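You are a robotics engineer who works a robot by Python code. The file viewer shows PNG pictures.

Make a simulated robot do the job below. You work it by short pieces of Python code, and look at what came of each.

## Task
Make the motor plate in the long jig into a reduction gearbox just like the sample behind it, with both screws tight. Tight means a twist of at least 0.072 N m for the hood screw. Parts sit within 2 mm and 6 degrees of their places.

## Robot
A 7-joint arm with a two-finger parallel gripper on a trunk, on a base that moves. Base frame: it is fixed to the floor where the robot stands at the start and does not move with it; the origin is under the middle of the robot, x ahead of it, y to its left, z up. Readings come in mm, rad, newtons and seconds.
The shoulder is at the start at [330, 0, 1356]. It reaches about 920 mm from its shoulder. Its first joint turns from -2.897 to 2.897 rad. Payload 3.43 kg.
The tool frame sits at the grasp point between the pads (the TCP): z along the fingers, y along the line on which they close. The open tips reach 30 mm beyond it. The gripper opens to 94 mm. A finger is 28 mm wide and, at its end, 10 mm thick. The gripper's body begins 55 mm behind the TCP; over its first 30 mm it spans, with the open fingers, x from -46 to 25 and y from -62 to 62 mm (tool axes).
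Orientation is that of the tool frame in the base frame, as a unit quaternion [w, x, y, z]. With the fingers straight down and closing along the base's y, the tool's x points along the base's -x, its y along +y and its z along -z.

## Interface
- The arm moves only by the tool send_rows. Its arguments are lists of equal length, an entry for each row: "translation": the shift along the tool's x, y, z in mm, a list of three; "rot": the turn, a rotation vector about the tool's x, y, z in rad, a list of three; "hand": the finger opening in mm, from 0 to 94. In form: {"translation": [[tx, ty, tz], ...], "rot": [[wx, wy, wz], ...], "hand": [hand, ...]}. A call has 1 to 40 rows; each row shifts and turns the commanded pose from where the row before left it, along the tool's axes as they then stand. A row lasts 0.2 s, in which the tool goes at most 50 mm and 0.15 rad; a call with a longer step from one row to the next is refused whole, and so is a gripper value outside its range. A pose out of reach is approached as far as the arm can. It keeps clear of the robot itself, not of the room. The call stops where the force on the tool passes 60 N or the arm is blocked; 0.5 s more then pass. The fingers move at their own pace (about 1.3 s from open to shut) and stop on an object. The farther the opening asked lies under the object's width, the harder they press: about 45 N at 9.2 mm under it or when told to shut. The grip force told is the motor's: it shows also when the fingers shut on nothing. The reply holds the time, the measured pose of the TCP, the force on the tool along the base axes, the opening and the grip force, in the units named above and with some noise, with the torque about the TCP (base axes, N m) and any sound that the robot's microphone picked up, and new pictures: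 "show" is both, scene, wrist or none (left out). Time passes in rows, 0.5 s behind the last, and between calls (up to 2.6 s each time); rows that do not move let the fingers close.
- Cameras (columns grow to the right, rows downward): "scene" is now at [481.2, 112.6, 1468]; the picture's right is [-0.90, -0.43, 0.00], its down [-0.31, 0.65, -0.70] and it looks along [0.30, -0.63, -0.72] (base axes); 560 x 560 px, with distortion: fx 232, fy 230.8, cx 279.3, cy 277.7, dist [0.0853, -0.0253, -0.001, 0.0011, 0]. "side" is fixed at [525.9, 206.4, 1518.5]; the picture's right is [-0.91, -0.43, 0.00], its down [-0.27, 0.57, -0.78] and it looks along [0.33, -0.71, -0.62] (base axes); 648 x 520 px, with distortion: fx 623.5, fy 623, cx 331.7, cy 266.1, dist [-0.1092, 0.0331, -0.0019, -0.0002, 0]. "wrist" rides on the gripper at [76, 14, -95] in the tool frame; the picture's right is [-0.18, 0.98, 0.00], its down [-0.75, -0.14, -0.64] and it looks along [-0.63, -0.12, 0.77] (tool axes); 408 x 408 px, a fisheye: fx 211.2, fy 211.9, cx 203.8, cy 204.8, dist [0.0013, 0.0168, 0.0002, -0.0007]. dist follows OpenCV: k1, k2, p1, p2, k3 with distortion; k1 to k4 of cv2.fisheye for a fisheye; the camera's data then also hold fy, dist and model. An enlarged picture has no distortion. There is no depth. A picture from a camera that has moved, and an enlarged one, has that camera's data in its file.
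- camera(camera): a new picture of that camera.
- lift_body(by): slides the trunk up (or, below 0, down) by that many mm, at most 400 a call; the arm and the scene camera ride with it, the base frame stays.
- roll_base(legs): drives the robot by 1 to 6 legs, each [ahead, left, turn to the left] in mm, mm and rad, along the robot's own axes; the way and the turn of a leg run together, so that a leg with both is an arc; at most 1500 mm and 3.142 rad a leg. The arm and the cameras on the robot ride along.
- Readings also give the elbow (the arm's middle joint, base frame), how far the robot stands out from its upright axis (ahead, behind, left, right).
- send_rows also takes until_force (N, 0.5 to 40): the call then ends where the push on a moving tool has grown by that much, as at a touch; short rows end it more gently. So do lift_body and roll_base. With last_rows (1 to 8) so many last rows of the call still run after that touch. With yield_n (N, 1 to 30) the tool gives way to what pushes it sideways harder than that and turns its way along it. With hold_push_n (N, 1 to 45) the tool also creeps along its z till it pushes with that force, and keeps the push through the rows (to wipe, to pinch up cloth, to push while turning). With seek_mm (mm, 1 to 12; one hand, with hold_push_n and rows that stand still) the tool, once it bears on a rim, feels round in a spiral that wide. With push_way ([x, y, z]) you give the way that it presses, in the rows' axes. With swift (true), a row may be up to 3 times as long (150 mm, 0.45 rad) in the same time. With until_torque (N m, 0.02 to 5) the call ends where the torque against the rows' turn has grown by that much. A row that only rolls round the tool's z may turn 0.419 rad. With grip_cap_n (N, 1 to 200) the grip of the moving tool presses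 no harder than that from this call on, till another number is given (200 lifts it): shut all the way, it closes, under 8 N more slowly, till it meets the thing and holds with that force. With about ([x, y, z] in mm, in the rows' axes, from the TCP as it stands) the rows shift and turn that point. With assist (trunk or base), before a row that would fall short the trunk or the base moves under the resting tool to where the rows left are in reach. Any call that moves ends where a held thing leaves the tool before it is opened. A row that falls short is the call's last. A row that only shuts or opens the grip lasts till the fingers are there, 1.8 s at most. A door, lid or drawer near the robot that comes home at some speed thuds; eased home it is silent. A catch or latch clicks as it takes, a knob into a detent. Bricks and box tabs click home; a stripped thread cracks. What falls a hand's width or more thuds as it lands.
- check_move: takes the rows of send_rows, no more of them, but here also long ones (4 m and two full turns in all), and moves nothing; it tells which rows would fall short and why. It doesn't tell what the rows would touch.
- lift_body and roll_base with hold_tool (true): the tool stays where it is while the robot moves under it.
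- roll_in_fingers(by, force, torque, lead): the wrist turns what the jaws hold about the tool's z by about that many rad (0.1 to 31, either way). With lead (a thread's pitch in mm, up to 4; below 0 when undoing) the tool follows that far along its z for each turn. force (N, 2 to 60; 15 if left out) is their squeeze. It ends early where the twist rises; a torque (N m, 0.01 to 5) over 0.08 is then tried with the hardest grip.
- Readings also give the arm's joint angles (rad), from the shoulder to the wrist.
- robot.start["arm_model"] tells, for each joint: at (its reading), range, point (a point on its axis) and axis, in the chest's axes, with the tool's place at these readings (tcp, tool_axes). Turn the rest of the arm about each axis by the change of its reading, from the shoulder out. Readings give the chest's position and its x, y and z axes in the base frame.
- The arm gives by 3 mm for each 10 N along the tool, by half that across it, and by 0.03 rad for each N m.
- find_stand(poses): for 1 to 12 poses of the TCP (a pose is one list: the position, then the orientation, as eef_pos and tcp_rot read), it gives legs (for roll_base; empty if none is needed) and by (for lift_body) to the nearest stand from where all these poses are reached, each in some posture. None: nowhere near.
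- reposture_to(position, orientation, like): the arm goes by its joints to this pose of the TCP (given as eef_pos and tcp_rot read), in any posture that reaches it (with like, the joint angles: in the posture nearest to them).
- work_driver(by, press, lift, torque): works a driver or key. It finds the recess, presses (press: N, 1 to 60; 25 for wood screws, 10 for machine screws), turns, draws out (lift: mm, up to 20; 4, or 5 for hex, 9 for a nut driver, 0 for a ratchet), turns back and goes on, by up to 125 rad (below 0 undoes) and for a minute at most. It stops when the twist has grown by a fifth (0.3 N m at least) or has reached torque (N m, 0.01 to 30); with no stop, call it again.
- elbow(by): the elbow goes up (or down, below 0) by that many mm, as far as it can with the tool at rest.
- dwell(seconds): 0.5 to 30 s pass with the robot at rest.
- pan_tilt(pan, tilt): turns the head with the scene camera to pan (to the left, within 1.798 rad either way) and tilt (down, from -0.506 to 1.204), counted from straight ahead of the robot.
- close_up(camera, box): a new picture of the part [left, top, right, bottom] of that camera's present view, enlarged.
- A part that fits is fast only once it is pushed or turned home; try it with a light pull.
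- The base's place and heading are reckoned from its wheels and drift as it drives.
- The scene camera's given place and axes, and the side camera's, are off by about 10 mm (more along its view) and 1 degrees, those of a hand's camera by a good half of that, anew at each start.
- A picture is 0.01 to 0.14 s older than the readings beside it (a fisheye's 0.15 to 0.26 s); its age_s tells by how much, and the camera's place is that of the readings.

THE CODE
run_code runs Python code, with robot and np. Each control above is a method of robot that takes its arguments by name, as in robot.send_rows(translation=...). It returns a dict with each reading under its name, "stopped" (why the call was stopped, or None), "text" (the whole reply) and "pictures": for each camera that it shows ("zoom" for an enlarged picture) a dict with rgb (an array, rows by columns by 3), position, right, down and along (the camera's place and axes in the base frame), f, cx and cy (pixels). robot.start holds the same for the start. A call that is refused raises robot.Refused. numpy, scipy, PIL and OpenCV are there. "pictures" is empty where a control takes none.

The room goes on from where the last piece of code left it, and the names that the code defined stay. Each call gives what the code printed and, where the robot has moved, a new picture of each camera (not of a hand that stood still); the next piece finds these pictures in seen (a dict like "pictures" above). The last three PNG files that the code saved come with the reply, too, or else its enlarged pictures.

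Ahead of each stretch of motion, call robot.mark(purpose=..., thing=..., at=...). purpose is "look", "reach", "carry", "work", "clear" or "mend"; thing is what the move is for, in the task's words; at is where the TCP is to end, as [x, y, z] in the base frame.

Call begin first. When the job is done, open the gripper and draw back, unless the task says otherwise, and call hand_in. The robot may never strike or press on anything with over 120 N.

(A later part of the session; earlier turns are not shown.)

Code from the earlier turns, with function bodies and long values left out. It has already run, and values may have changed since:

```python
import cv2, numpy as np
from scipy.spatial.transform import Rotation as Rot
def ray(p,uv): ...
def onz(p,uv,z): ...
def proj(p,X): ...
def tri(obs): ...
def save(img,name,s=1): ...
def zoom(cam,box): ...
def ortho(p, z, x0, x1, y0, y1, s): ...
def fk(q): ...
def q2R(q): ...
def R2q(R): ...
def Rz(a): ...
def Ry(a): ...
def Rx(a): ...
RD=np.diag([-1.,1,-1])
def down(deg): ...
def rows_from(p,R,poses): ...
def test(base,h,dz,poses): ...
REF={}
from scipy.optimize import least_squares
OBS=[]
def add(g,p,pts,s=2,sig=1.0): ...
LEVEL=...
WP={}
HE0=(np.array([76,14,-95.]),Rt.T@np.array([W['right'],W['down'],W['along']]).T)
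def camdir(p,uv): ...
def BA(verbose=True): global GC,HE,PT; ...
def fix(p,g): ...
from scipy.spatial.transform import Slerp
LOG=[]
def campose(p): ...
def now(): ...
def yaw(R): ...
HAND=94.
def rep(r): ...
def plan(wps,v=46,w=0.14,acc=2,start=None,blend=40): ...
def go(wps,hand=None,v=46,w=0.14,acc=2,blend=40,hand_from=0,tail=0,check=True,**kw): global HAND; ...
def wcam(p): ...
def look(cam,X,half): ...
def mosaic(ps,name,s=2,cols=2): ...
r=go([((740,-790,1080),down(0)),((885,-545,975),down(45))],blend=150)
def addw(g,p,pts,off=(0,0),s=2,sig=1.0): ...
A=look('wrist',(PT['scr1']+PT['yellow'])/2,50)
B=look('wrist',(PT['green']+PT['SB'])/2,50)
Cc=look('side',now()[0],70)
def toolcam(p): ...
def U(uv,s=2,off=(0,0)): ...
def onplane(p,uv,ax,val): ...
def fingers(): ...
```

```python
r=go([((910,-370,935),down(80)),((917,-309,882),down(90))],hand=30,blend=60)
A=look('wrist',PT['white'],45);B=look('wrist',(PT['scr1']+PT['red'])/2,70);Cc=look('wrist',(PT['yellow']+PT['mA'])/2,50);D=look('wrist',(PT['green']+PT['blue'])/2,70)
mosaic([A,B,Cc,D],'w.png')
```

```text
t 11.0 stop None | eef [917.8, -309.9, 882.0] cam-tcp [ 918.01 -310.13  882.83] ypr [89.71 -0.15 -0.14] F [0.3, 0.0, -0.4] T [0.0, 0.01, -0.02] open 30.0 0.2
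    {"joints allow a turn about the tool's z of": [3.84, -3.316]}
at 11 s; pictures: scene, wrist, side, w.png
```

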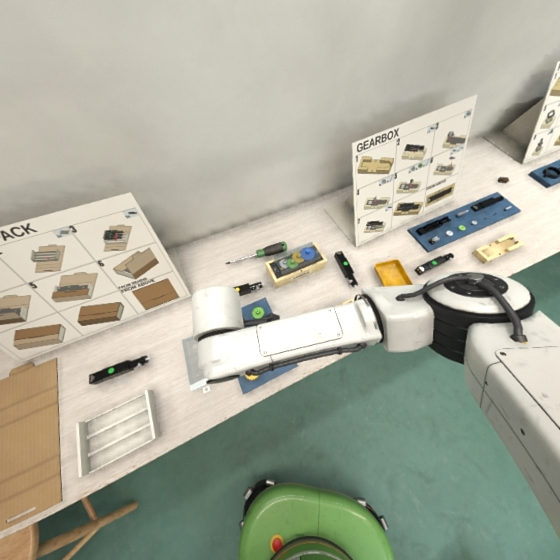

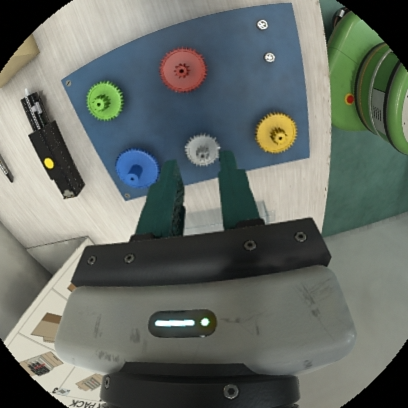

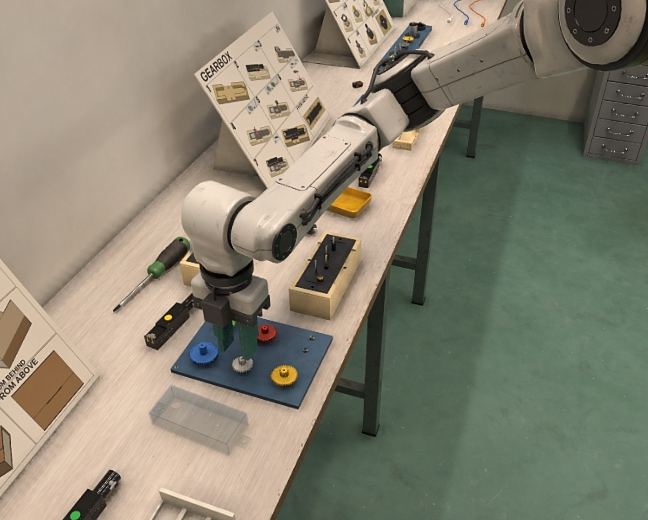

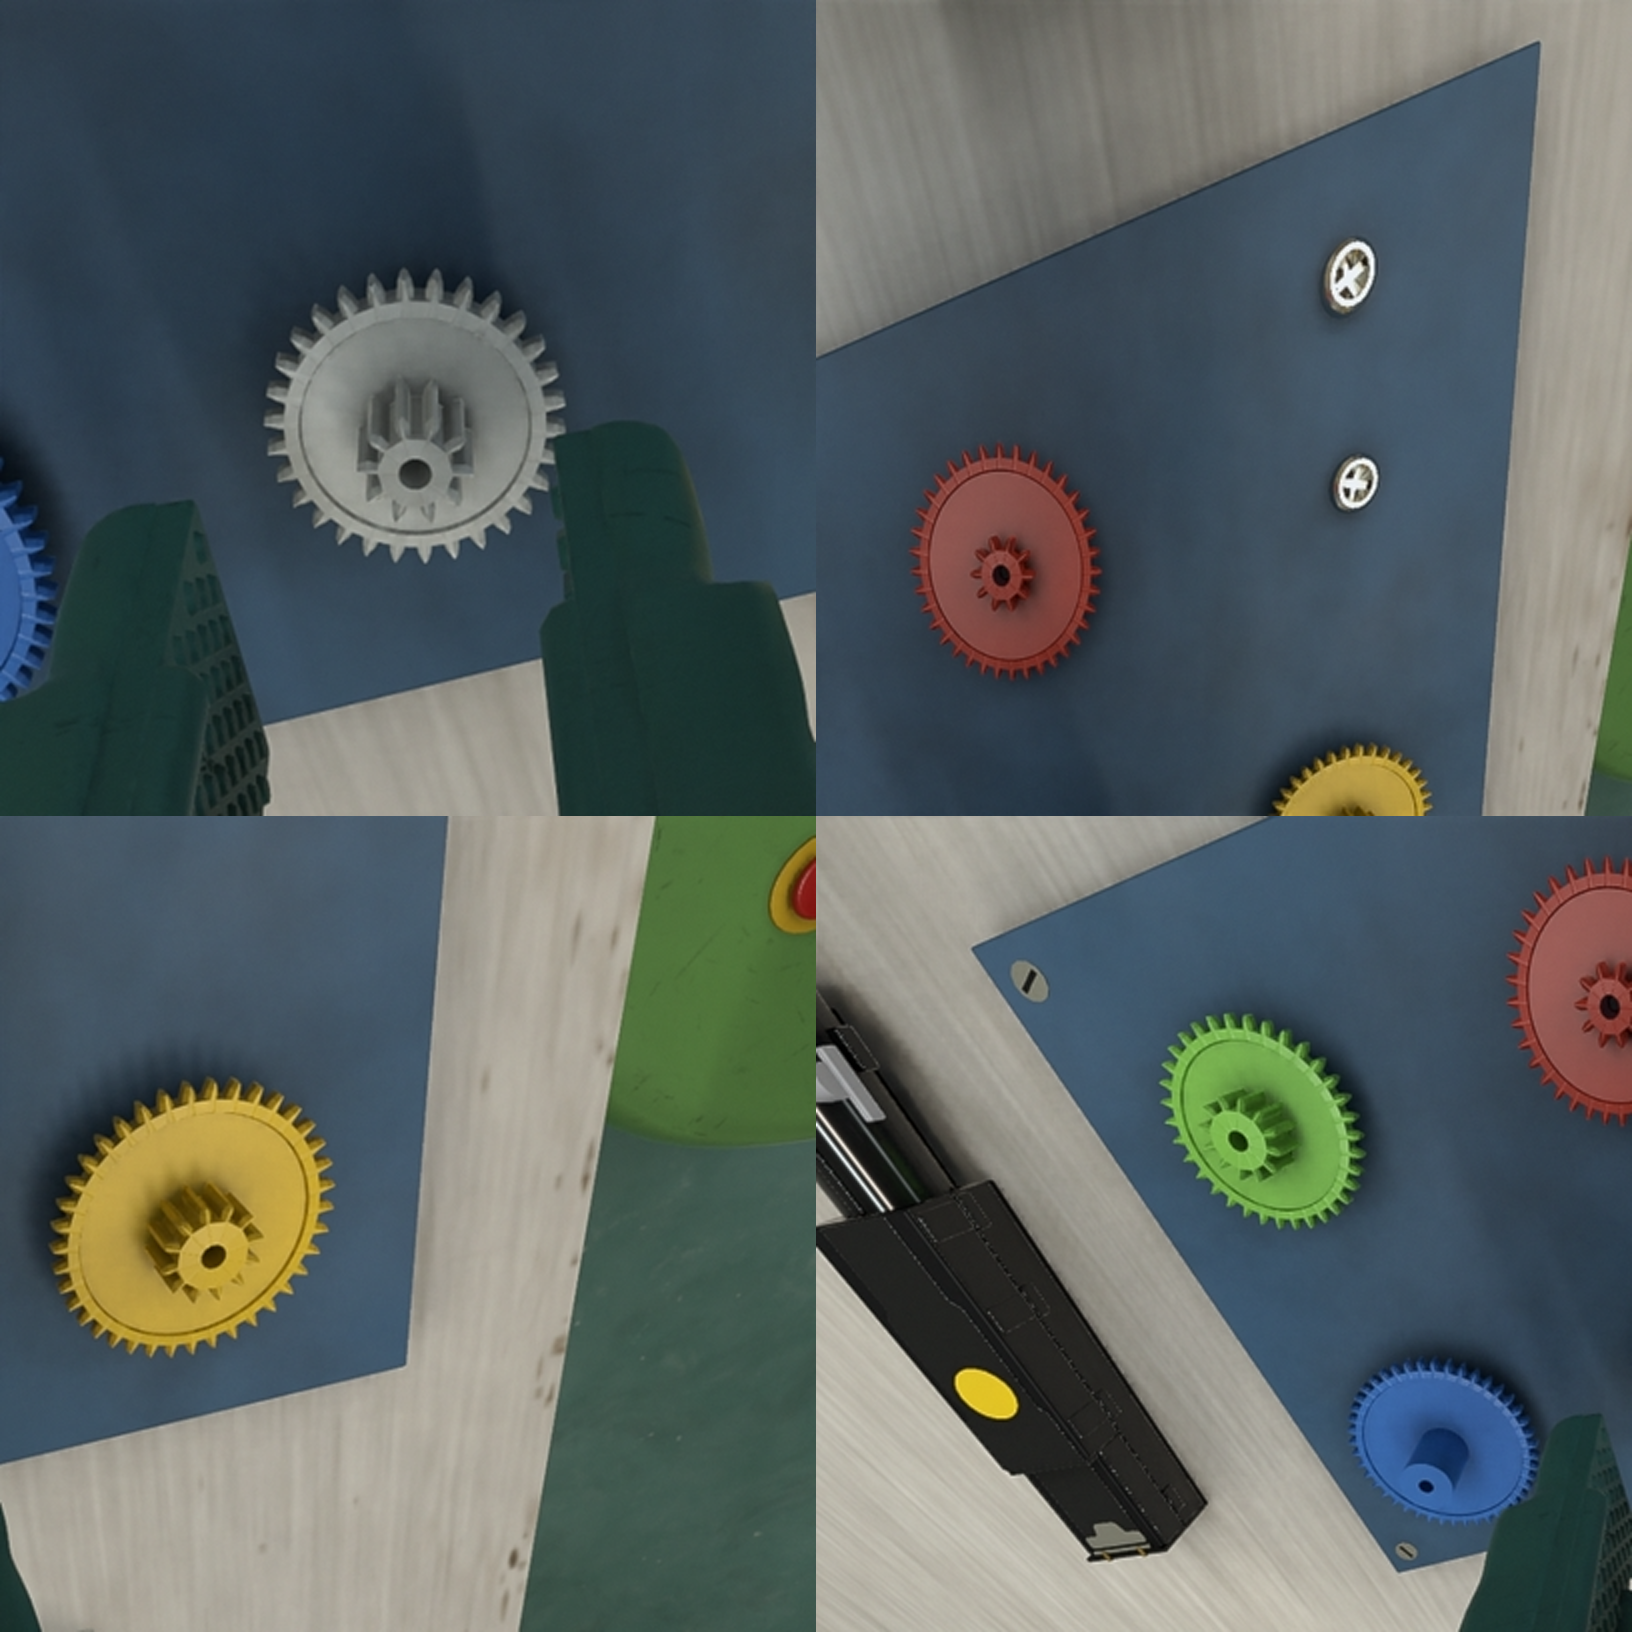

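```python
addw('w2',A,dict(white=(415,471.5)),sig=1.5)
addw('w2',B,dict(red=(1001,575),mB=(1541,41),scr1=(1355,483),scr2=(1350,274)),off=(816,0))
addw('w2',Cc,dict(yellow=(213,1256),mA=(406,1365)),off=(0,816))
addw('w2',D,dict(green=(1238,1141),blue=(1425,1486),ms2=(1029,981),mC=(971,948),ms1=(1406,1551),mD=(1399,1573),red=(1609,1005)),off=(816,816))
REF['f30']=A
BA(False)
for n in ('white','pin1','h1','h2','mA'):print(n,PT[n])
fingers();print(onz(toolcam(A),U([(192,500),(556,436)]),30))
def fkw(r):
    p,R,_=fk(r['joint angles']);Cx=np.array(r['chest axes']).T
    return r['chest position']+Cx@p,Cx@R
for r_,p,R in LOG:
    a,b=fkw(r_);print(a,yaw(b),'| cam',p,yaw(R),'| eef',r_['eef_pos'],yaw(q2R(r_['tcp_rot'])),r_['chest position'],r_['chest axes'][0])
Cc=look('side',now()[0],50);save(Cc,'s.png',2);REF['hand2']=(Cc,now())
```

```text
rms 0.7514954006317955 worst [('s2', 'ShA', np.float64(1.8)), ('side', 'ShB', np.float64(1.7)), ('w1', 'mB', np.float64(1.7)), ('s2', 'pin1', np.float64(1.7)), ('side', 'ShA', np.float64(1.6))]
HE [ 1.48  1.49 -0.78 -9.61  6.83 -1.14]
side [-4.87 14.15 -2.11  5.68 -0.18 -6.54]
s2 [-1.27 -2.41 -2.25 -1.68  4.22  6.09]
w1 [ 0.    0.   -0.01  0.13 -0.01 -0.96]
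w2 [-0.   -0.    0.01 -0.14 -0.04  0.96]
white [ 917.18 -307.58  814.08]
pin1 [ 891.83 -514.72  864.05]
h1 [ 882.16 -480.87  835.34]
h2 [ 895.5  -622.86  835.29]
mA [ 806.94 -278.03  791.23]
[[ 17.58 -42.38  30.  ]
 [ -7.52 -42.4   30.  ]] [[17.32 44.85 30.  ]
 [-8.07 44.81 30.  ]]
[[ 17.35 -13.39  30.  ]
 [ 17.39  15.72  30.  ]]
[ 887.99 -543.49  974.69] [45.19  0.14  0.15] | cam [ 886.44 -543.88  974.97] [45.12  0.16  0.11] | eef [887.8, -543.9, 974.2] [45.18  0.21  0.09] [516.0, -448.5, 1356.5] [0.8765, -0.4813, -0.0002]
[ 918.56 -310.38  882.41] [89.75 -0.18 -0.09] | cam [ 918.01 -310.13  882.83] [89.71 -0.15 -0.14] | eef [917.8, -309.9, 882.0] [89.76 -0.   -0.16] [516.1, -448.4, 1357.0] [0.8765, -0.4814, -0.0002]
at 11 s; pictures: s.png
```

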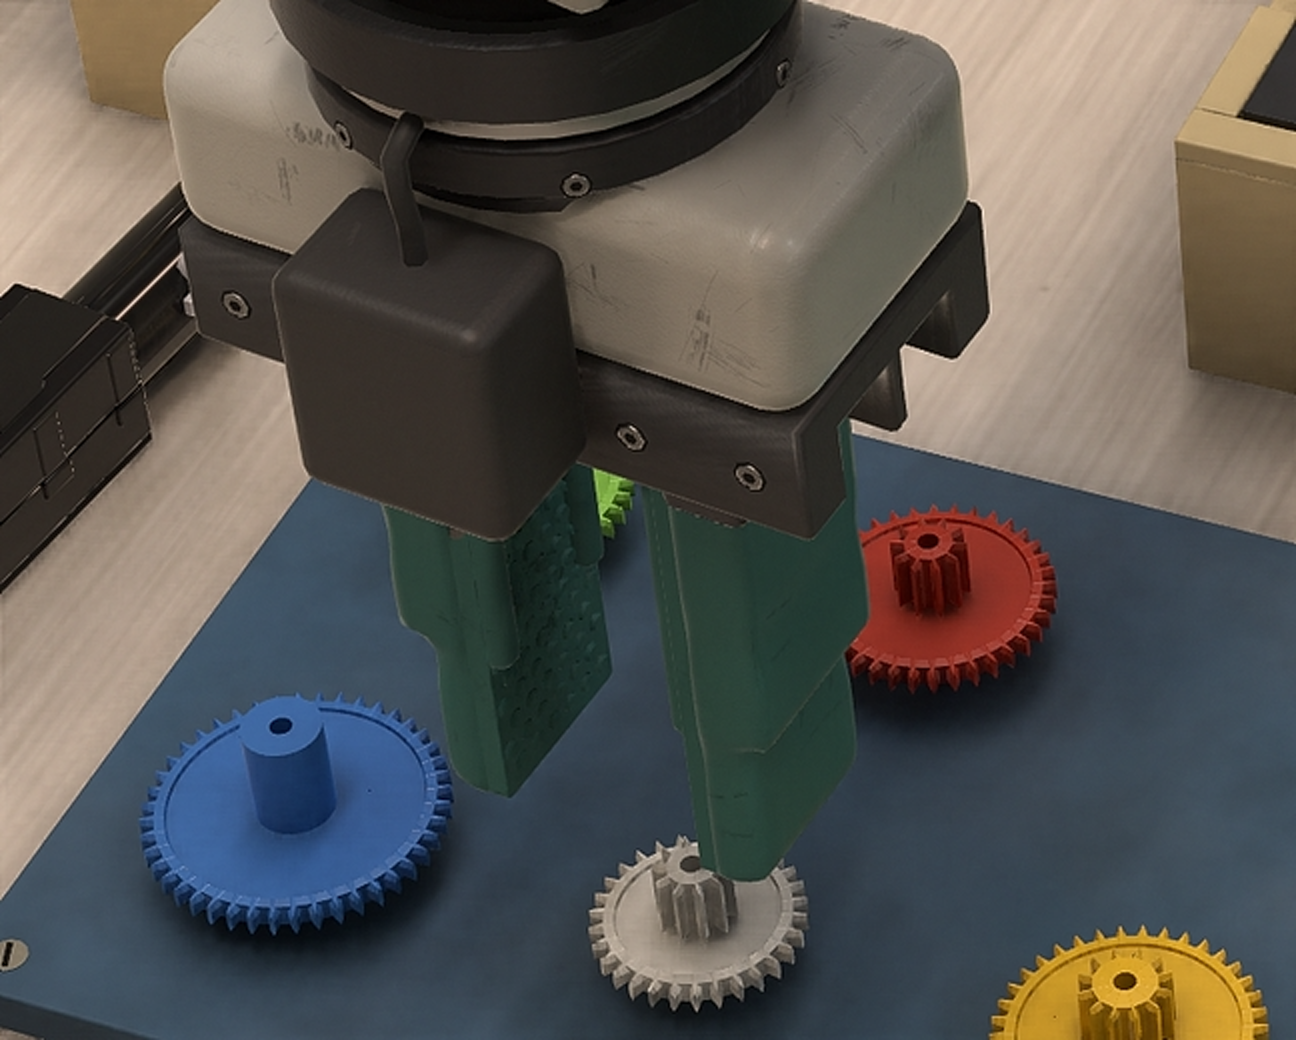

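```python
FOBS=[]  # (camgroup, handgroup, pic, uv, sx, sy, opening)
def addf(cg,hg,p,uv,sx,sy,op,off=(0,0)): FOBS.append((cg,hg,{k:v for k,v in p.items() if k!='rgb'},U(uv,off=off),sx,sy,op))
addf('w1','w1',REF['fL'],(499,181),1,-1,94.1);addf('w1','w1',REF['fL'],(589,383),-1,-1,94.1)
addf('w1','w1',REF['fR'],(1013,247),1,1,94.1,(816,0));addf('w1','w1',REF['fR'],(1012,466),-1,1,94.1,(816,0))
addf('w2','w2',REF['f30'],(192,500),1,-1,30);addf('w2','w2',REF['f30'],(556,436),1,1,30)
addf('side','w2',REF['hand2'][0],(511,798),-1,-1,30);addf('side','w2',REF['hand2'][0],(612,672),1,-1,30)
addf('side','w1',REF['hand1'][0],(503,552),-1,-1,94.1);addf('side','w1',REF['hand1'][0],(615,528),1,-1,94.1)
WSIG={}
def BA(verbose=False):
    global PT,GC,HE,FA
    from collections import Counter
    cnt=Counter(n for n,g in set((o['n'],o['g']) for o in OBS))
    obs=[o for o in OBS if cnt[o['n']]>1]
    names=list(dict.fromkeys(o['n'] for o in obs));gs=list(dict.fromkeys(o['g'] for o in obs))
    X0=np.array([PT[n] if n in PT else tri([(o['p'],o['uv']) for o in obs if o['n']==n])[0] for n in names])
    ni=np.array([names.index(o['n']) for o in obs]);gi=np.array([gs.index(o['g']) for o in obs])
    D=np.array([camdir(o['p'],o['uv']) for o in obs]);w=np.array([o['p']['f']/o['sig']/0.6 for o in obs])
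    FD=[camdir(f[2],f[3]) for f in FOBS]
    gp={o['g']:o['p'] for o in obs}
    def cams(x):
        he=(HE0[0]+x[:3],Rot.from_rotvec(x[3:6]/1000).as_matrix()@HE0[1]);out=[];tools={}
        dRs=Rot.from_rotvec(x[6:6+6*len(gs)].reshape(-1,6)[:,3:]/1000).as_matrix()
        for k,g in enumerate(gs):
            d=x[6+6*k:12+6*k];dR=dRs[k]
            if g in WP:
                t,R=WP[g];R=dR@R;out.append((t+d[:3]+R@he[0],R@he[1]));tools[g]=(t+d[:3],R)
            else:
                p=gp[g];out.append((p['position']+d[:3],dR@np.array([p['right'],p['down'],p['along']]).T))
        return he,out,tools
    n0=8+6*len(gs)
    pri=np.concatenate([[8]*3+[10]*3]+[([WSIG.get(g,0.5)]*3+[2*WSIG.get(g,0.5)/0.5]*3 if g in WP else [15]*3+[18]*3) for g in gs]+[[0.3,0.5]])
    def res(x):
        he,c,tools=cams(x);X=x[n0:].reshape(-1,3)
        Cp=np.array([a for a,b in c])[gi];CR=np.array([b for a,b in c])[gi]
        v=np.einsum('nij,ni->nj',CR,X[ni]-Cp);v/=np.linalg.norm(v,axis=1)[:,None]
        r=[((v-D)*w[:,None]).ravel(),x[:n0]/pri]
        for L in LEVEL:
            z=np.array([X[names.index(n),2] for n in L if n in names])
            if len(z)>1:r.append((z-z.mean())/0.15)
        for f,d in zip(FOBS,FD):
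            t,R=tools[f[1]];Y=t+R@[f[4]*(14+x[n0-2]),f[5]*(f[6]/2+1+x[n0-1]),30];cp,cr=c[gs.index(f[0])]
            v=cr.T@(Y-cp);r.append((v-d*np.linalg.norm(v))/0.25)
        return np.concatenate(r)
    s=least_squares(res,np.r_[np.zeros(n0),X0.ravel()],method='lm')
    HE,c,tools=cams(s.x);GC=dict(zip(gs,c));PT=dict(zip(names,s.x[n0:].reshape(-1,3)))
    e=np.linalg.norm(s.fun[:3*len(obs)].reshape(-1,3),axis=1)
    print('rms',np.sqrt((e**2).mean()),'worst',[(obs[i]['g'],obs[i]['n'],float(round(e[i],1))) for i in np.argsort(-e)[:5]])
    print('HE',s.x[:6],'finger',s.x[n0-2:n0],np.linalg.norm(s.fun[-3*len(FOBS):].reshape(-1,3),axis=1))
    for k,g in enumerate(gs):print(g,s.x[6+6*k:12+6*k])
    if verbose:
        for n in names:print(n,PT[n])
BA(True)
```

```text
rms 0.8761723036925345 worst [('s2', 'ShA', 2.0), ('w1', 'mB', 1.9), ('side', 'ShA', 1.8), ('s2', 'pin1', 1.7), ('side', 'ShB', 1.7)]
HE [  3.82   2.07 -14.91  -8.28  11.73  -1.66] finger [-0.21  0.27] [0.65 0.2  0.6  1.64 0.55 0.4  2.5  3.22 3.44 2.32]
side [-0.83  3.38  4.38  4.74 -0.39 -8.04]
s2 [-0.9  -4.19  6.15 -5.4   4.83  3.94]
w1 [ 0.98  0.28  0.41  1.36 -3.31 -4.16]
w2 [-0.98 -0.28 -0.42 -3.41  1.87  0.69]
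h1 [ 880.57 -483.64  851.37]
h2 [ 893.64 -624.31  851.26]
js1 [ 919.93 -551.01  846.52]
js2 [ 854.63 -557.07  846.57]
pin1 [ 890.08 -517.04  879.77]
pin2 [ 880.75 -537.33  879.9 ]
pin3 [ 891.12 -560.78  879.78]
pin4 [ 890.65 -589.04  879.75]
pinion [ 875.42 -502.86  857.83]
jA [ 914.88 -464.4   849.67]
jB [ 843.24 -471.13  849.69]
jC [ 859.26 -643.65  849.62]
jD [ 930.74 -636.87  849.6 ]
jBb [ 843.22 -471.85  800.01]
r1a [ 896.22 -492.84  852.6 ]
r1b [ 866.94 -495.59  852.69]
r2a [ 907.31 -612.23  852.52]
r2b [ 878.01 -615.11  852.6 ]
r3a [ 907.54 -506.75  852.67]
r3b [ 915.74 -596.68  852.59]
r4a [ 858.54 -511.29  852.67]
r4b [ 866.76 -601.17  852.59]
white [ 915.38 -312.65  830.4 ]
green [ 988.23 -378.46  830.44]
yellow [ 847.46 -318.75  830.42]
blue [ 981.58 -306.46  836.34]
red [ 917.05 -384.97  830.43]
ms1 [1010.93 -271.47  807.67]
ms2 [1023.79 -407.77  807.71]
mA [ 806.76 -283.48  807.6 ]
mB [ 820.29 -433.38  807.63]
mC [1030.52 -413.95  807.62]
mD [1016.49 -263.98  807.55]
scr1 [ 846.54 -385.69  812.13]
scr2 [ 849.  -413.7  812.2]
Sblue [1095.88 -569.66  887.65]
Sjs2 [1060.08 -537.83  846.53]
SA [1120.4  -445.74  849.66]
SB [1048.57 -452.49  849.58]
SC [1064.73 -623.87  849.66]
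SBb [1048.94 -452.43  800.02]
Sscr [1086.08 -464.36  858.27]
ShA [1114.04 -469.08  879.68]
ShB [1058.8  -473.63  879.47]
ShC [1070.42 -600.4   879.57]
ShD [1126.14 -595.29  879.58]
at 11 s; pictures: none, as the robot has not moved
```

```python
def shift(a,b,uv,h=25):
    u,v=[int(round(x)) for x in uv];ga=cv2.cvtColor(a['rgb'],cv2.COLOR_RGB2GRAY).astype(np.float32);gb=cv2.cvtColor(b['rgb'],cv2.COLOR_RGB2GRAY).astype(np.float32)
    m=cv2.matchTemplate(gb,ga[v-h:v+h+1,u-h:u+h+1],cv2.TM_CCOEFF_NORMED);j,i=np.unravel_index(m.argmax(),m.shape)
    sub=lambda a,b,c:0.5*(a-c)/(a-2*b+c)
    return np.array([i+h-u+sub(*m[j,i-1:i+2]),j+h-v+sub(*m[j-1:j+2,i])]),m.max()
a1=zoom('wrist',[158,108,248,198]);b1=zoom('side',[180,280,300,376])
r=rep(robot.dwell(seconds=0.6))
a2=zoom('wrist',[158,108,248,198]);b2=zoom('side',[180,280,300,376])
print(shift(a1,a2,(204,204),40),a1['f'],shift(b1,b2,(320,200),40),b1['f'])
print(fkw(r)[0],yaw(fkw(r)[1]),r['joint angles'],LOG[-2][0]['joint angles'])
mosaic([a1,a2],'w.png')
```

```text
t 11.6 stop None | eef [917.6, -311.4, 881.6] cam-tcp [ 916.77 -311.27  882.26] ypr [89.75 -0.18 -0.08] F [0.1, -0.4, 0.4] T [-0.02, -0.01, 0.02] open 30.0 0.0
    {'mean force': [0.01, 0.02, -0.49]}
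(array([ 0.29, -3.64]), np.float32(0.9741908)) 874.2 (array([ 1.42, -2.39]), np.float32(0.9261085)) 3325.5
[ 917.75 -310.45  882.16] [89.79 -0.29 -0.04] [0.18, 1.035, -1.99, 1.95, 0.915, -1.429, -0.136] [0.178, 1.035, -1.988, 1.948, 0.915, -1.431, -0.136]
at 12 s; pictures: scene, wrist, side, w.png
```

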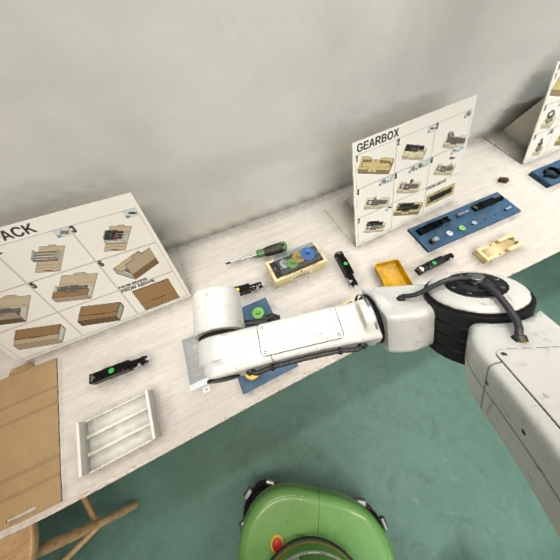

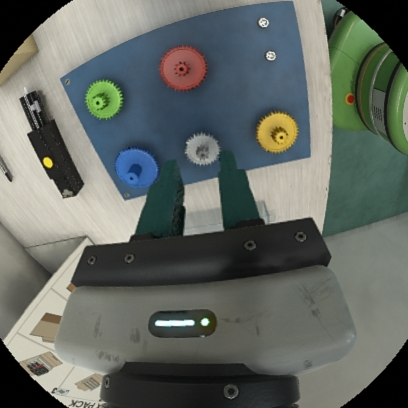

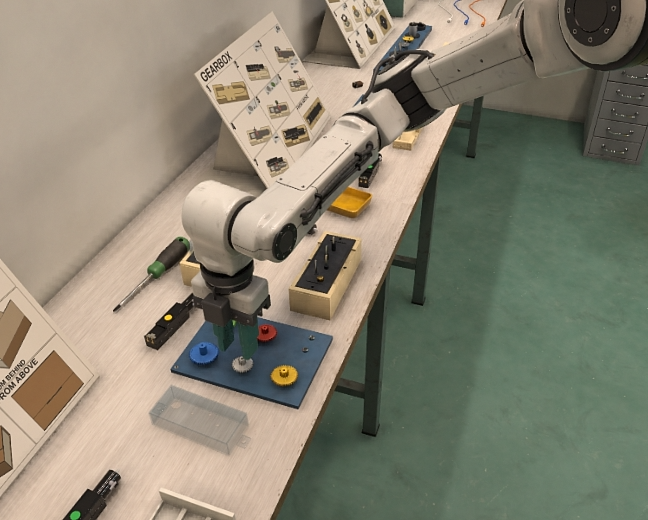

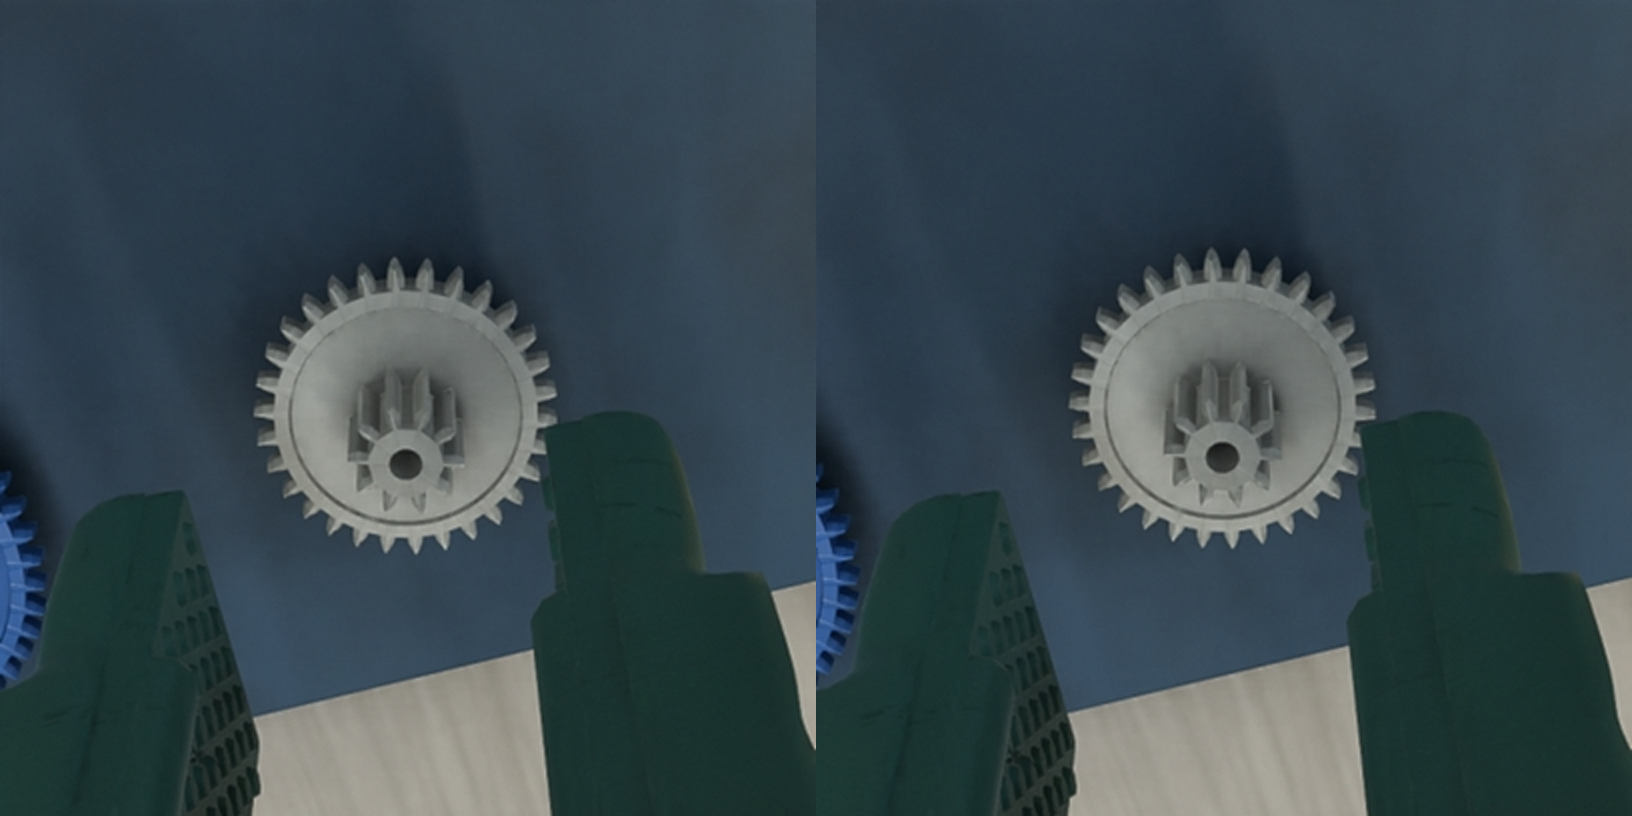

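```python
def track(pa,uv,pb,h=14,s=14):
    # same feature in a near-identical view
    d=camdir(pa,uv);e=np.array([d[0]/d[2]*pb['f']+pb['cx'],d[1]/d[2]*pb['f']+pb['cy']])
    ga=cv2.cvtColor(pa['rgb'],cv2.COLOR_RGB2GRAY).astype(np.float32);gb=cv2.cvtColor(pb['rgb'],cv2.COLOR_RGB2GRAY).astype(np.float32)
    t=cv2.getRectSubPix(ga,(2*h+1,2*h+1),tuple(map(float,uv)));im=cv2.getRectSubPix(gb,(2*(h+s)+1,)*2,tuple(map(float,e)))
    m=cv2.matchTemplate(im,t,cv2.TM_CCOEFF_NORMED);j,i=np.unravel_index(m[1:-1,1:-1].argmax(),m[1:-1,1:-1].shape);i+=1;j+=1
    sub=lambda a,b,c:0.5*(a-c)/(a-2*b+c)
    return e+[i-s+sub(*m[j,i-1:i+2]),j-s+sub(*m[j-1:j+2,i])],m.max()
A2=look('wrist',PT['white'],45);B2=look('wrist',(PT['scr1']+PT['red'])/2,70);C2=look('wrist',(PT['yellow']+PT['mA'])/2,50);D2=look('wrist',(PT['green']+PT['blue'])/2,70)
mosaic([A2,B2,C2,D2],'w.png')
Cc=look('side',now()[0]-[0,0,25],35);save(Cc,'s.png',2);REF['hand3']=(Cc,now())
```

```text
at 12 s; pictures: w.png, s.png
```

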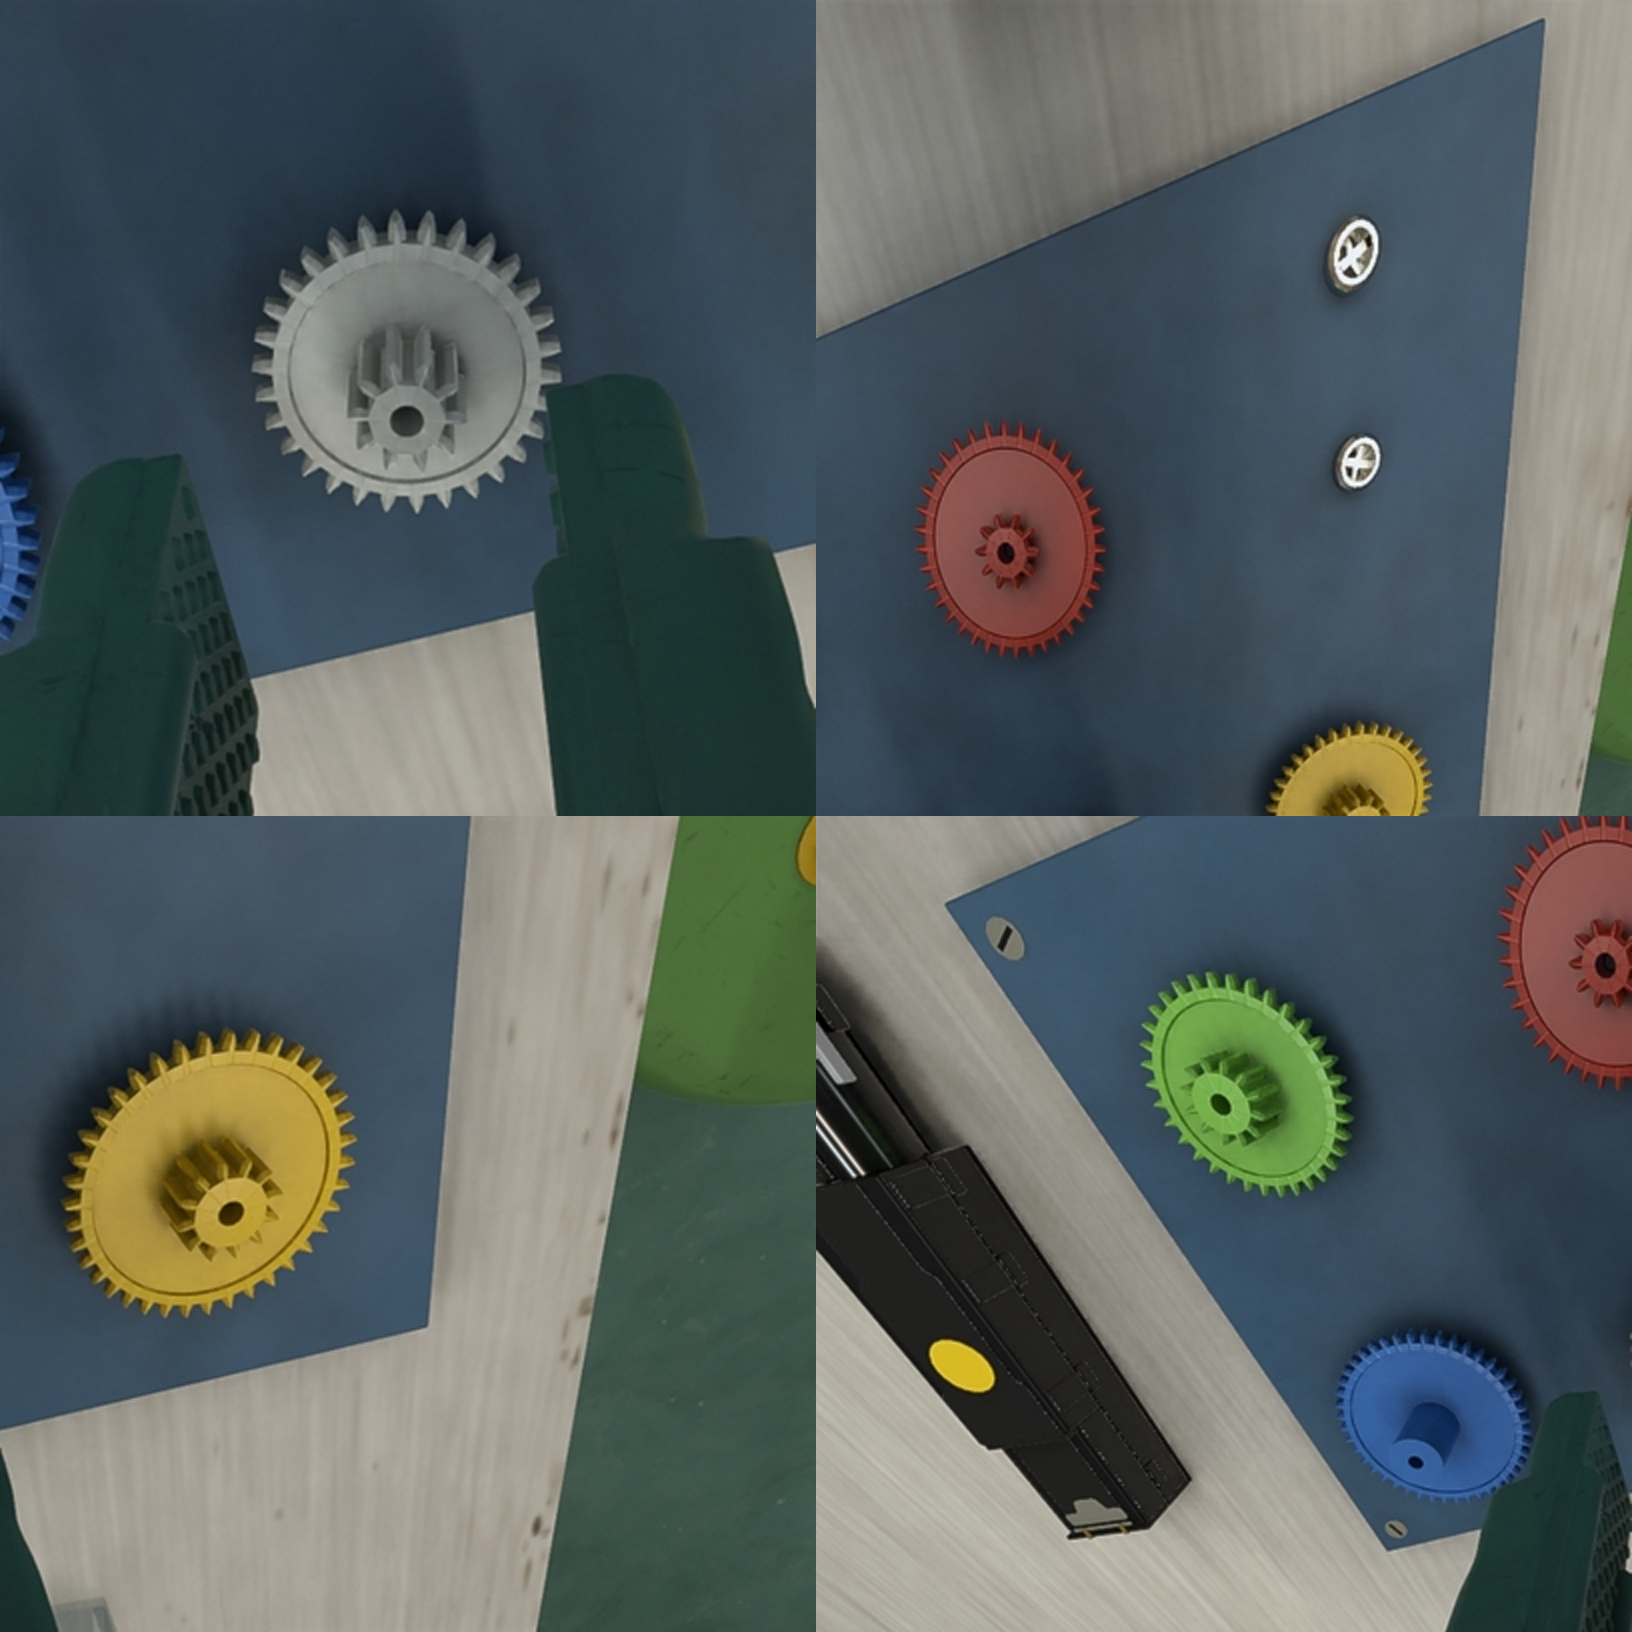

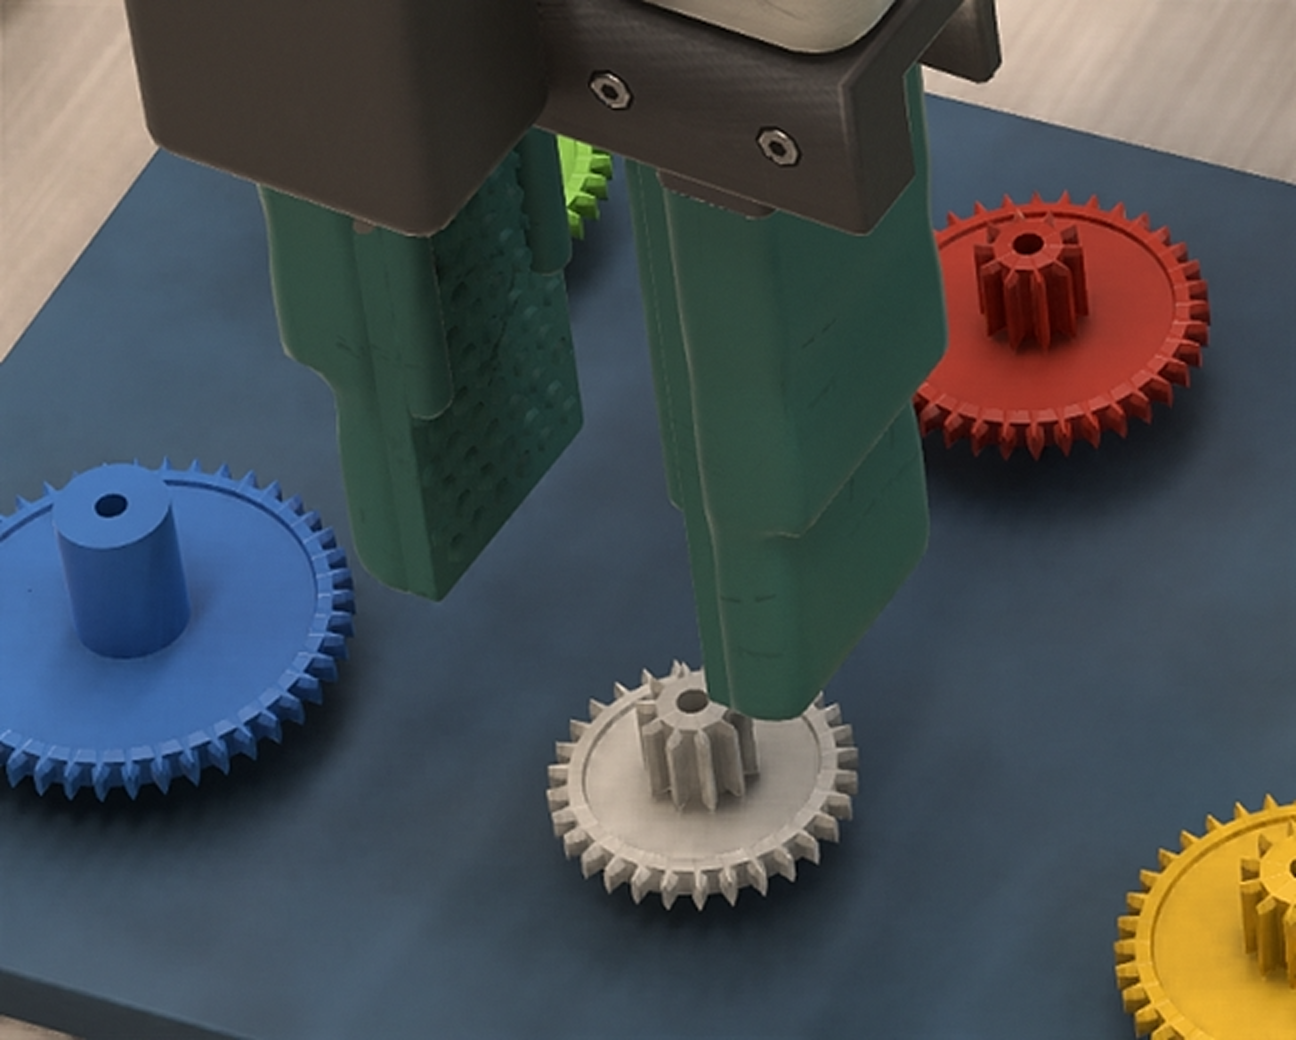

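```python
RAW=[(r_,p,R) for r_,p,R in LOG]
CH0=0
def chest():
    rs=[a[0] for a in RAW[CH0:]]
    return np.mean([r['chest position'] for r in rs],0),Rot.from_matrix(np.mean([np.array(r['chest axes']).T for r in rs],0)).as_matrix()
def fkw(r):
    p,R,_=fk(r['joint angles']);c,Cx=chest();return c+Cx@p,Cx@R
def fuse(r,pc,Rc):
    pf,Rf=fkw(r)
    p=0.7*pf+0.15*pc+0.15*np.array(r['eef_pos'])
    R=Rot.from_matrix(0.7*Rf+0.15*Rc+0.15*q2R(r['tcp_rot'])).as_matrix()
    return p,R
def now(): return CUR
def rep(r):
    global CUR,CH0
    pc,Rc=campose(robot.camera(camera='wrist')['pictures']['wrist'])
    if np.linalg.norm(np.array(r['chest position'])-chest()[0])>2: CH0=len(RAW);print('chest moved',r['chest position'])
    RAW.append((r,pc,Rc));CUR=fuse(r,pc,Rc);p,R=CUR
    print('t',r['time'],'stop',r['stopped'],'| p',p,'(eef',r['eef_pos'],') ypr',yaw(R),'F',r['wrist_force'],'T',r['ft_torque'],'open',r['opening'],r['finger_force'])
    ex={k:v for k,v in r.items() if k not in robot.start and 'joints allow' not in k}
    if ex:print('   ',ex)
    return r
CUR=fuse(*RAW[-1]);print(CUR[0],yaw(CUR[1]))
def addw(g,p,pts,off=(0,0),s=2,sig=1.0):
    WP[g]=CUR;add(g,p,{k:np.array(v)-off for k,v in pts.items()},s,sig)
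def wcam(p,pose=None):
    t,R=pose or CUR;q=dict(p);Rc=R@HE[1];q.update(position=t+R@HE[0],right=Rc[:,0],down=Rc[:,1],along=Rc[:,2]);return q
addw('w3',A2,dict(white=(407,420.5)),sig=1.5)
addw('w3',B2,dict(red=(1005,553),mB=(1545,18),scr1=(1358,462),scr2=(1354,253)),off=(816,0))
addw('w3',C2,dict(yellow=(231,1213),mA=(428,1326)),off=(0,816))
addw('w3',D2,dict(green=(1221,1104),blue=(1415,1462),ms2=(1005,938),mC=(945,904),ms1=(1396,1529),mD=(1388,1551),red=(1605,964)),off=(816,816))
FOBS=[f for f in FOBS if f[0]!='side']
addf('side','w3',Cc,(439,603),-1,-1,30);addf('side','w3',Cc,(584,424),1,-1,30);addf('side','w3',Cc,(708,699),-1,1,30)
WSIG.update(w1=1.5,w2=1.5,w3=0.25)
BA()
for n in ('white','pin1','h1','h2','mA','jBb'):print(n,PT[n])
a=fix(A2,'w3');s=fix(Cc,'side');c=PT['white']
def circ(c,r,z,n=60):
    t=np.linspace(0,2*np.pi,n);return np.c_[c[0]+r*np.cos(t),c[1]+r*np.sin(t),np.full(n,z)]
def draw(p,curves,s=2,dots=True):
    im=cv2.resize(p['rgb'],None,fx=s,fy=s,interpolation=cv2.INTER_CUBIC).copy()
    cols=[(255,0,0),(0,255,0),(255,0,255),(0,255,255),(255,255,0)]
    for k,X in enumerate(curves):
        for uv in ((proj(p,X).reshape(-1,2)+0.5)*s-0.5):
            if np.all(np.abs(uv)<1e4):cv2.circle(im,tuple(int(round(x*16)) for x in uv),16,cols[k%5],-1,cv2.LINE_AA,4)
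    return im
print(tri([(a,U((406,370))),(s,U((702,771)))]))
cv=[circ(c,6,c[2]-1),circ(c,12.5,c[2]-10),circ(c,16,c[2]-13)]
mosaic([draw(a,cv),draw(s,cv)[450:1040,400:1000]],'w.png',1)
for uv in [(466,417),(349,419),(387,466),(425,467),(452,448),(360,446)]:
    X=onz(a,U(uv),c[2]-1)-c;print(np.hypot(*X[:2]),np.degrees(np.arctan2(X[1],X[0])))
```

```text
[ 917.56 -310.72  881.99] [89.76 -0.25 -0.07]
rms 0.6972056852642932 worst [('s2', 'ShA', 1.8), ('side', 'ShB', 1.7), ('side', 'ShA', 1.7), ('w1', 'jB', 1.6), ('s2', 'pin1', 1.6)]
HE [  3.71   2.09 -13.35  -6.58   8.39  -2.57] finger [-0.15 -0.11] [0.25 0.56 0.29 0.4  0.51 0.54 0.42 0.55 1.1 ]
side [-0.2   2.21  3.26  5.66 -0.99 -8.68]
s2 [-2.01 -6.21  3.83 -2.65  2.06  3.68]
w1 [ 1.12  0.26 -0.51  1.64 -0.05 -5.96]
w2 [-0.72 -1.78  0.6  -1.07  3.21 -0.75]
w3 [-0.01  0.04 -0.   -0.06  0.13  0.09]
white [ 915.8  -313.02  829.52]
pin1 [ 890.22 -517.08  878.96]
h1 [ 880.83 -483.73  850.58]
h2 [ 893.64 -623.77  850.54]
mA [ 807.2  -283.76  806.94]
jBb [ 843.58 -471.84  799.21]
(array([ 916.02, -313.13,  818.53]), [np.float64(0.16696357122647873), np.float64(0.16696357122631758)])
5.864412070187914 167.39444005521594
5.773259458253714 -6.703157288720289
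5.923016360132705 59.24250972473631
5.961981696304038 97.029823825474
5.759746316814897 130.99297747301492
5.785613405190244 24.59648634145186
at 12 s; pictures: w.png
```

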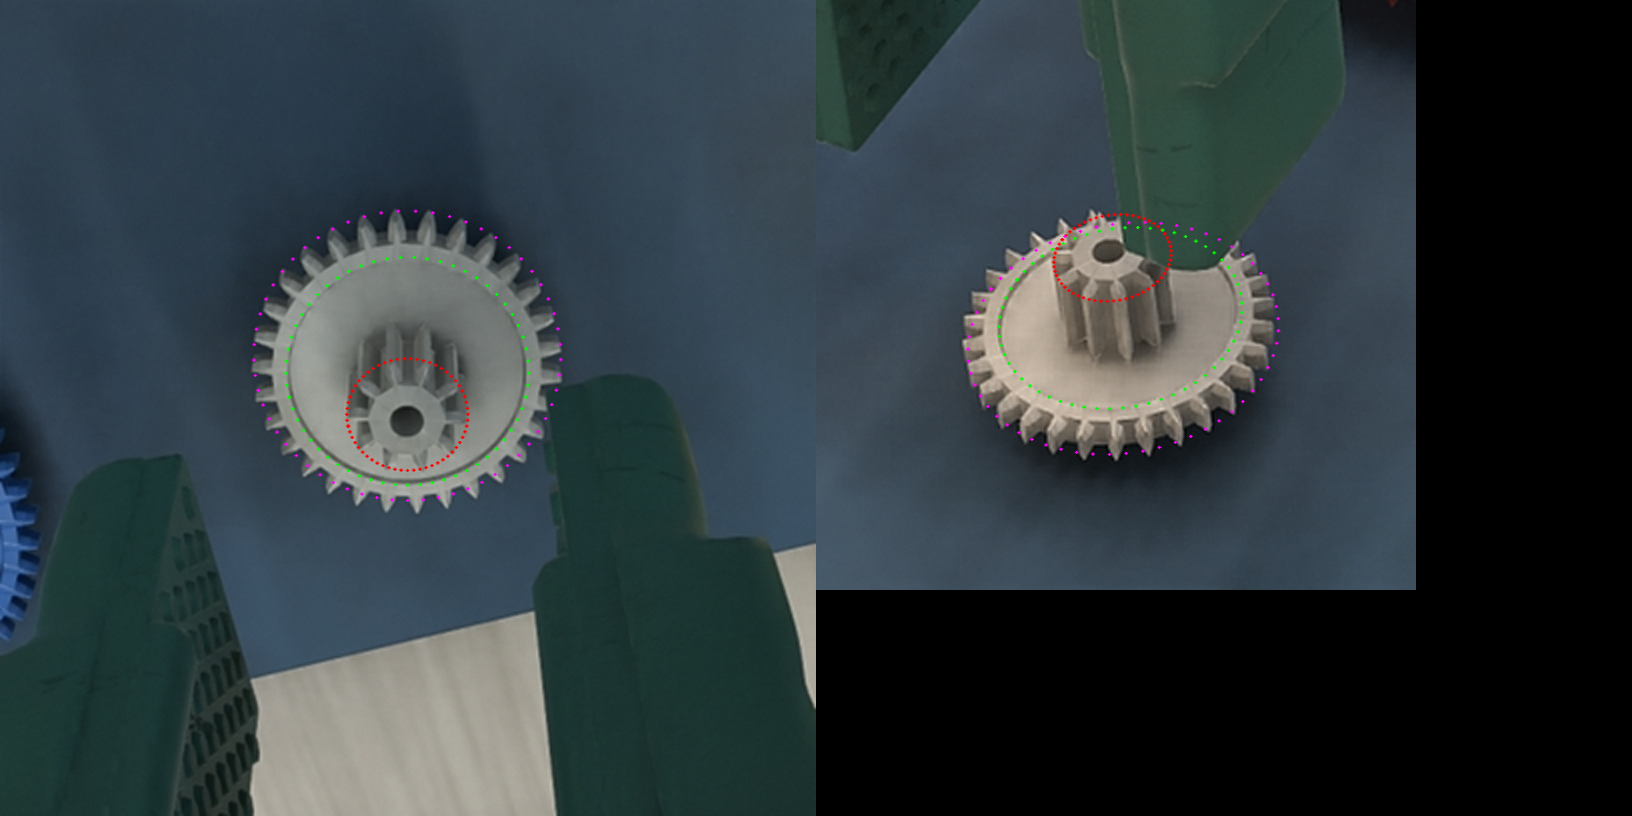

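```python
def grip(h,cap=None,n=1,**kw):
    global HAND
    HAND=h
    if cap: kw['grip_cap_n']=cap
    return rep(robot.send_rows(translation=[[0,0,0]]*n,rot=[[0,0,0]]*n,hand=[h]*n,**kw))
def both(X,name='w.png',hw=35,hs=28,curves=None):
    global LW,LS
    LW=wcam(look('wrist',X,hw));LS=fix(look('side',X,hs),'side')
    a=draw(LW,curves or []);b=draw(LS,curves or [])[112:928,240:1056]
    mosaic([a,b],name,1)
def SU(uv): return U(np.array(uv,float)-[816,0]+[240,112])
robot.mark(purpose='reach',thing='white gear',at=[915.9,-313,850.5])
r=go([((915.9,-313,866),down(97)),((915.9,-313,850.5),down(98))],hand=22,v=15,blend=8,tail=2)
both(PT['white'],curves=[circ(PT['white'],1.6,PT['white'][2],12)])
```

```text
t 13.0 stop None | p [ 915.76 -313.05  850.87] (eef [914.8, -313.5, 850.3] ) ypr [98.35  0.23  0.2 ] F [0.0, 0.1, 1.0] T [0.01, -0.01, 0.01] open 22.2 0.1
    {'mean force': [-0.06, 0.32, -0.15]}
at 13 s; pictures: scene, wrist, side, w.png
```

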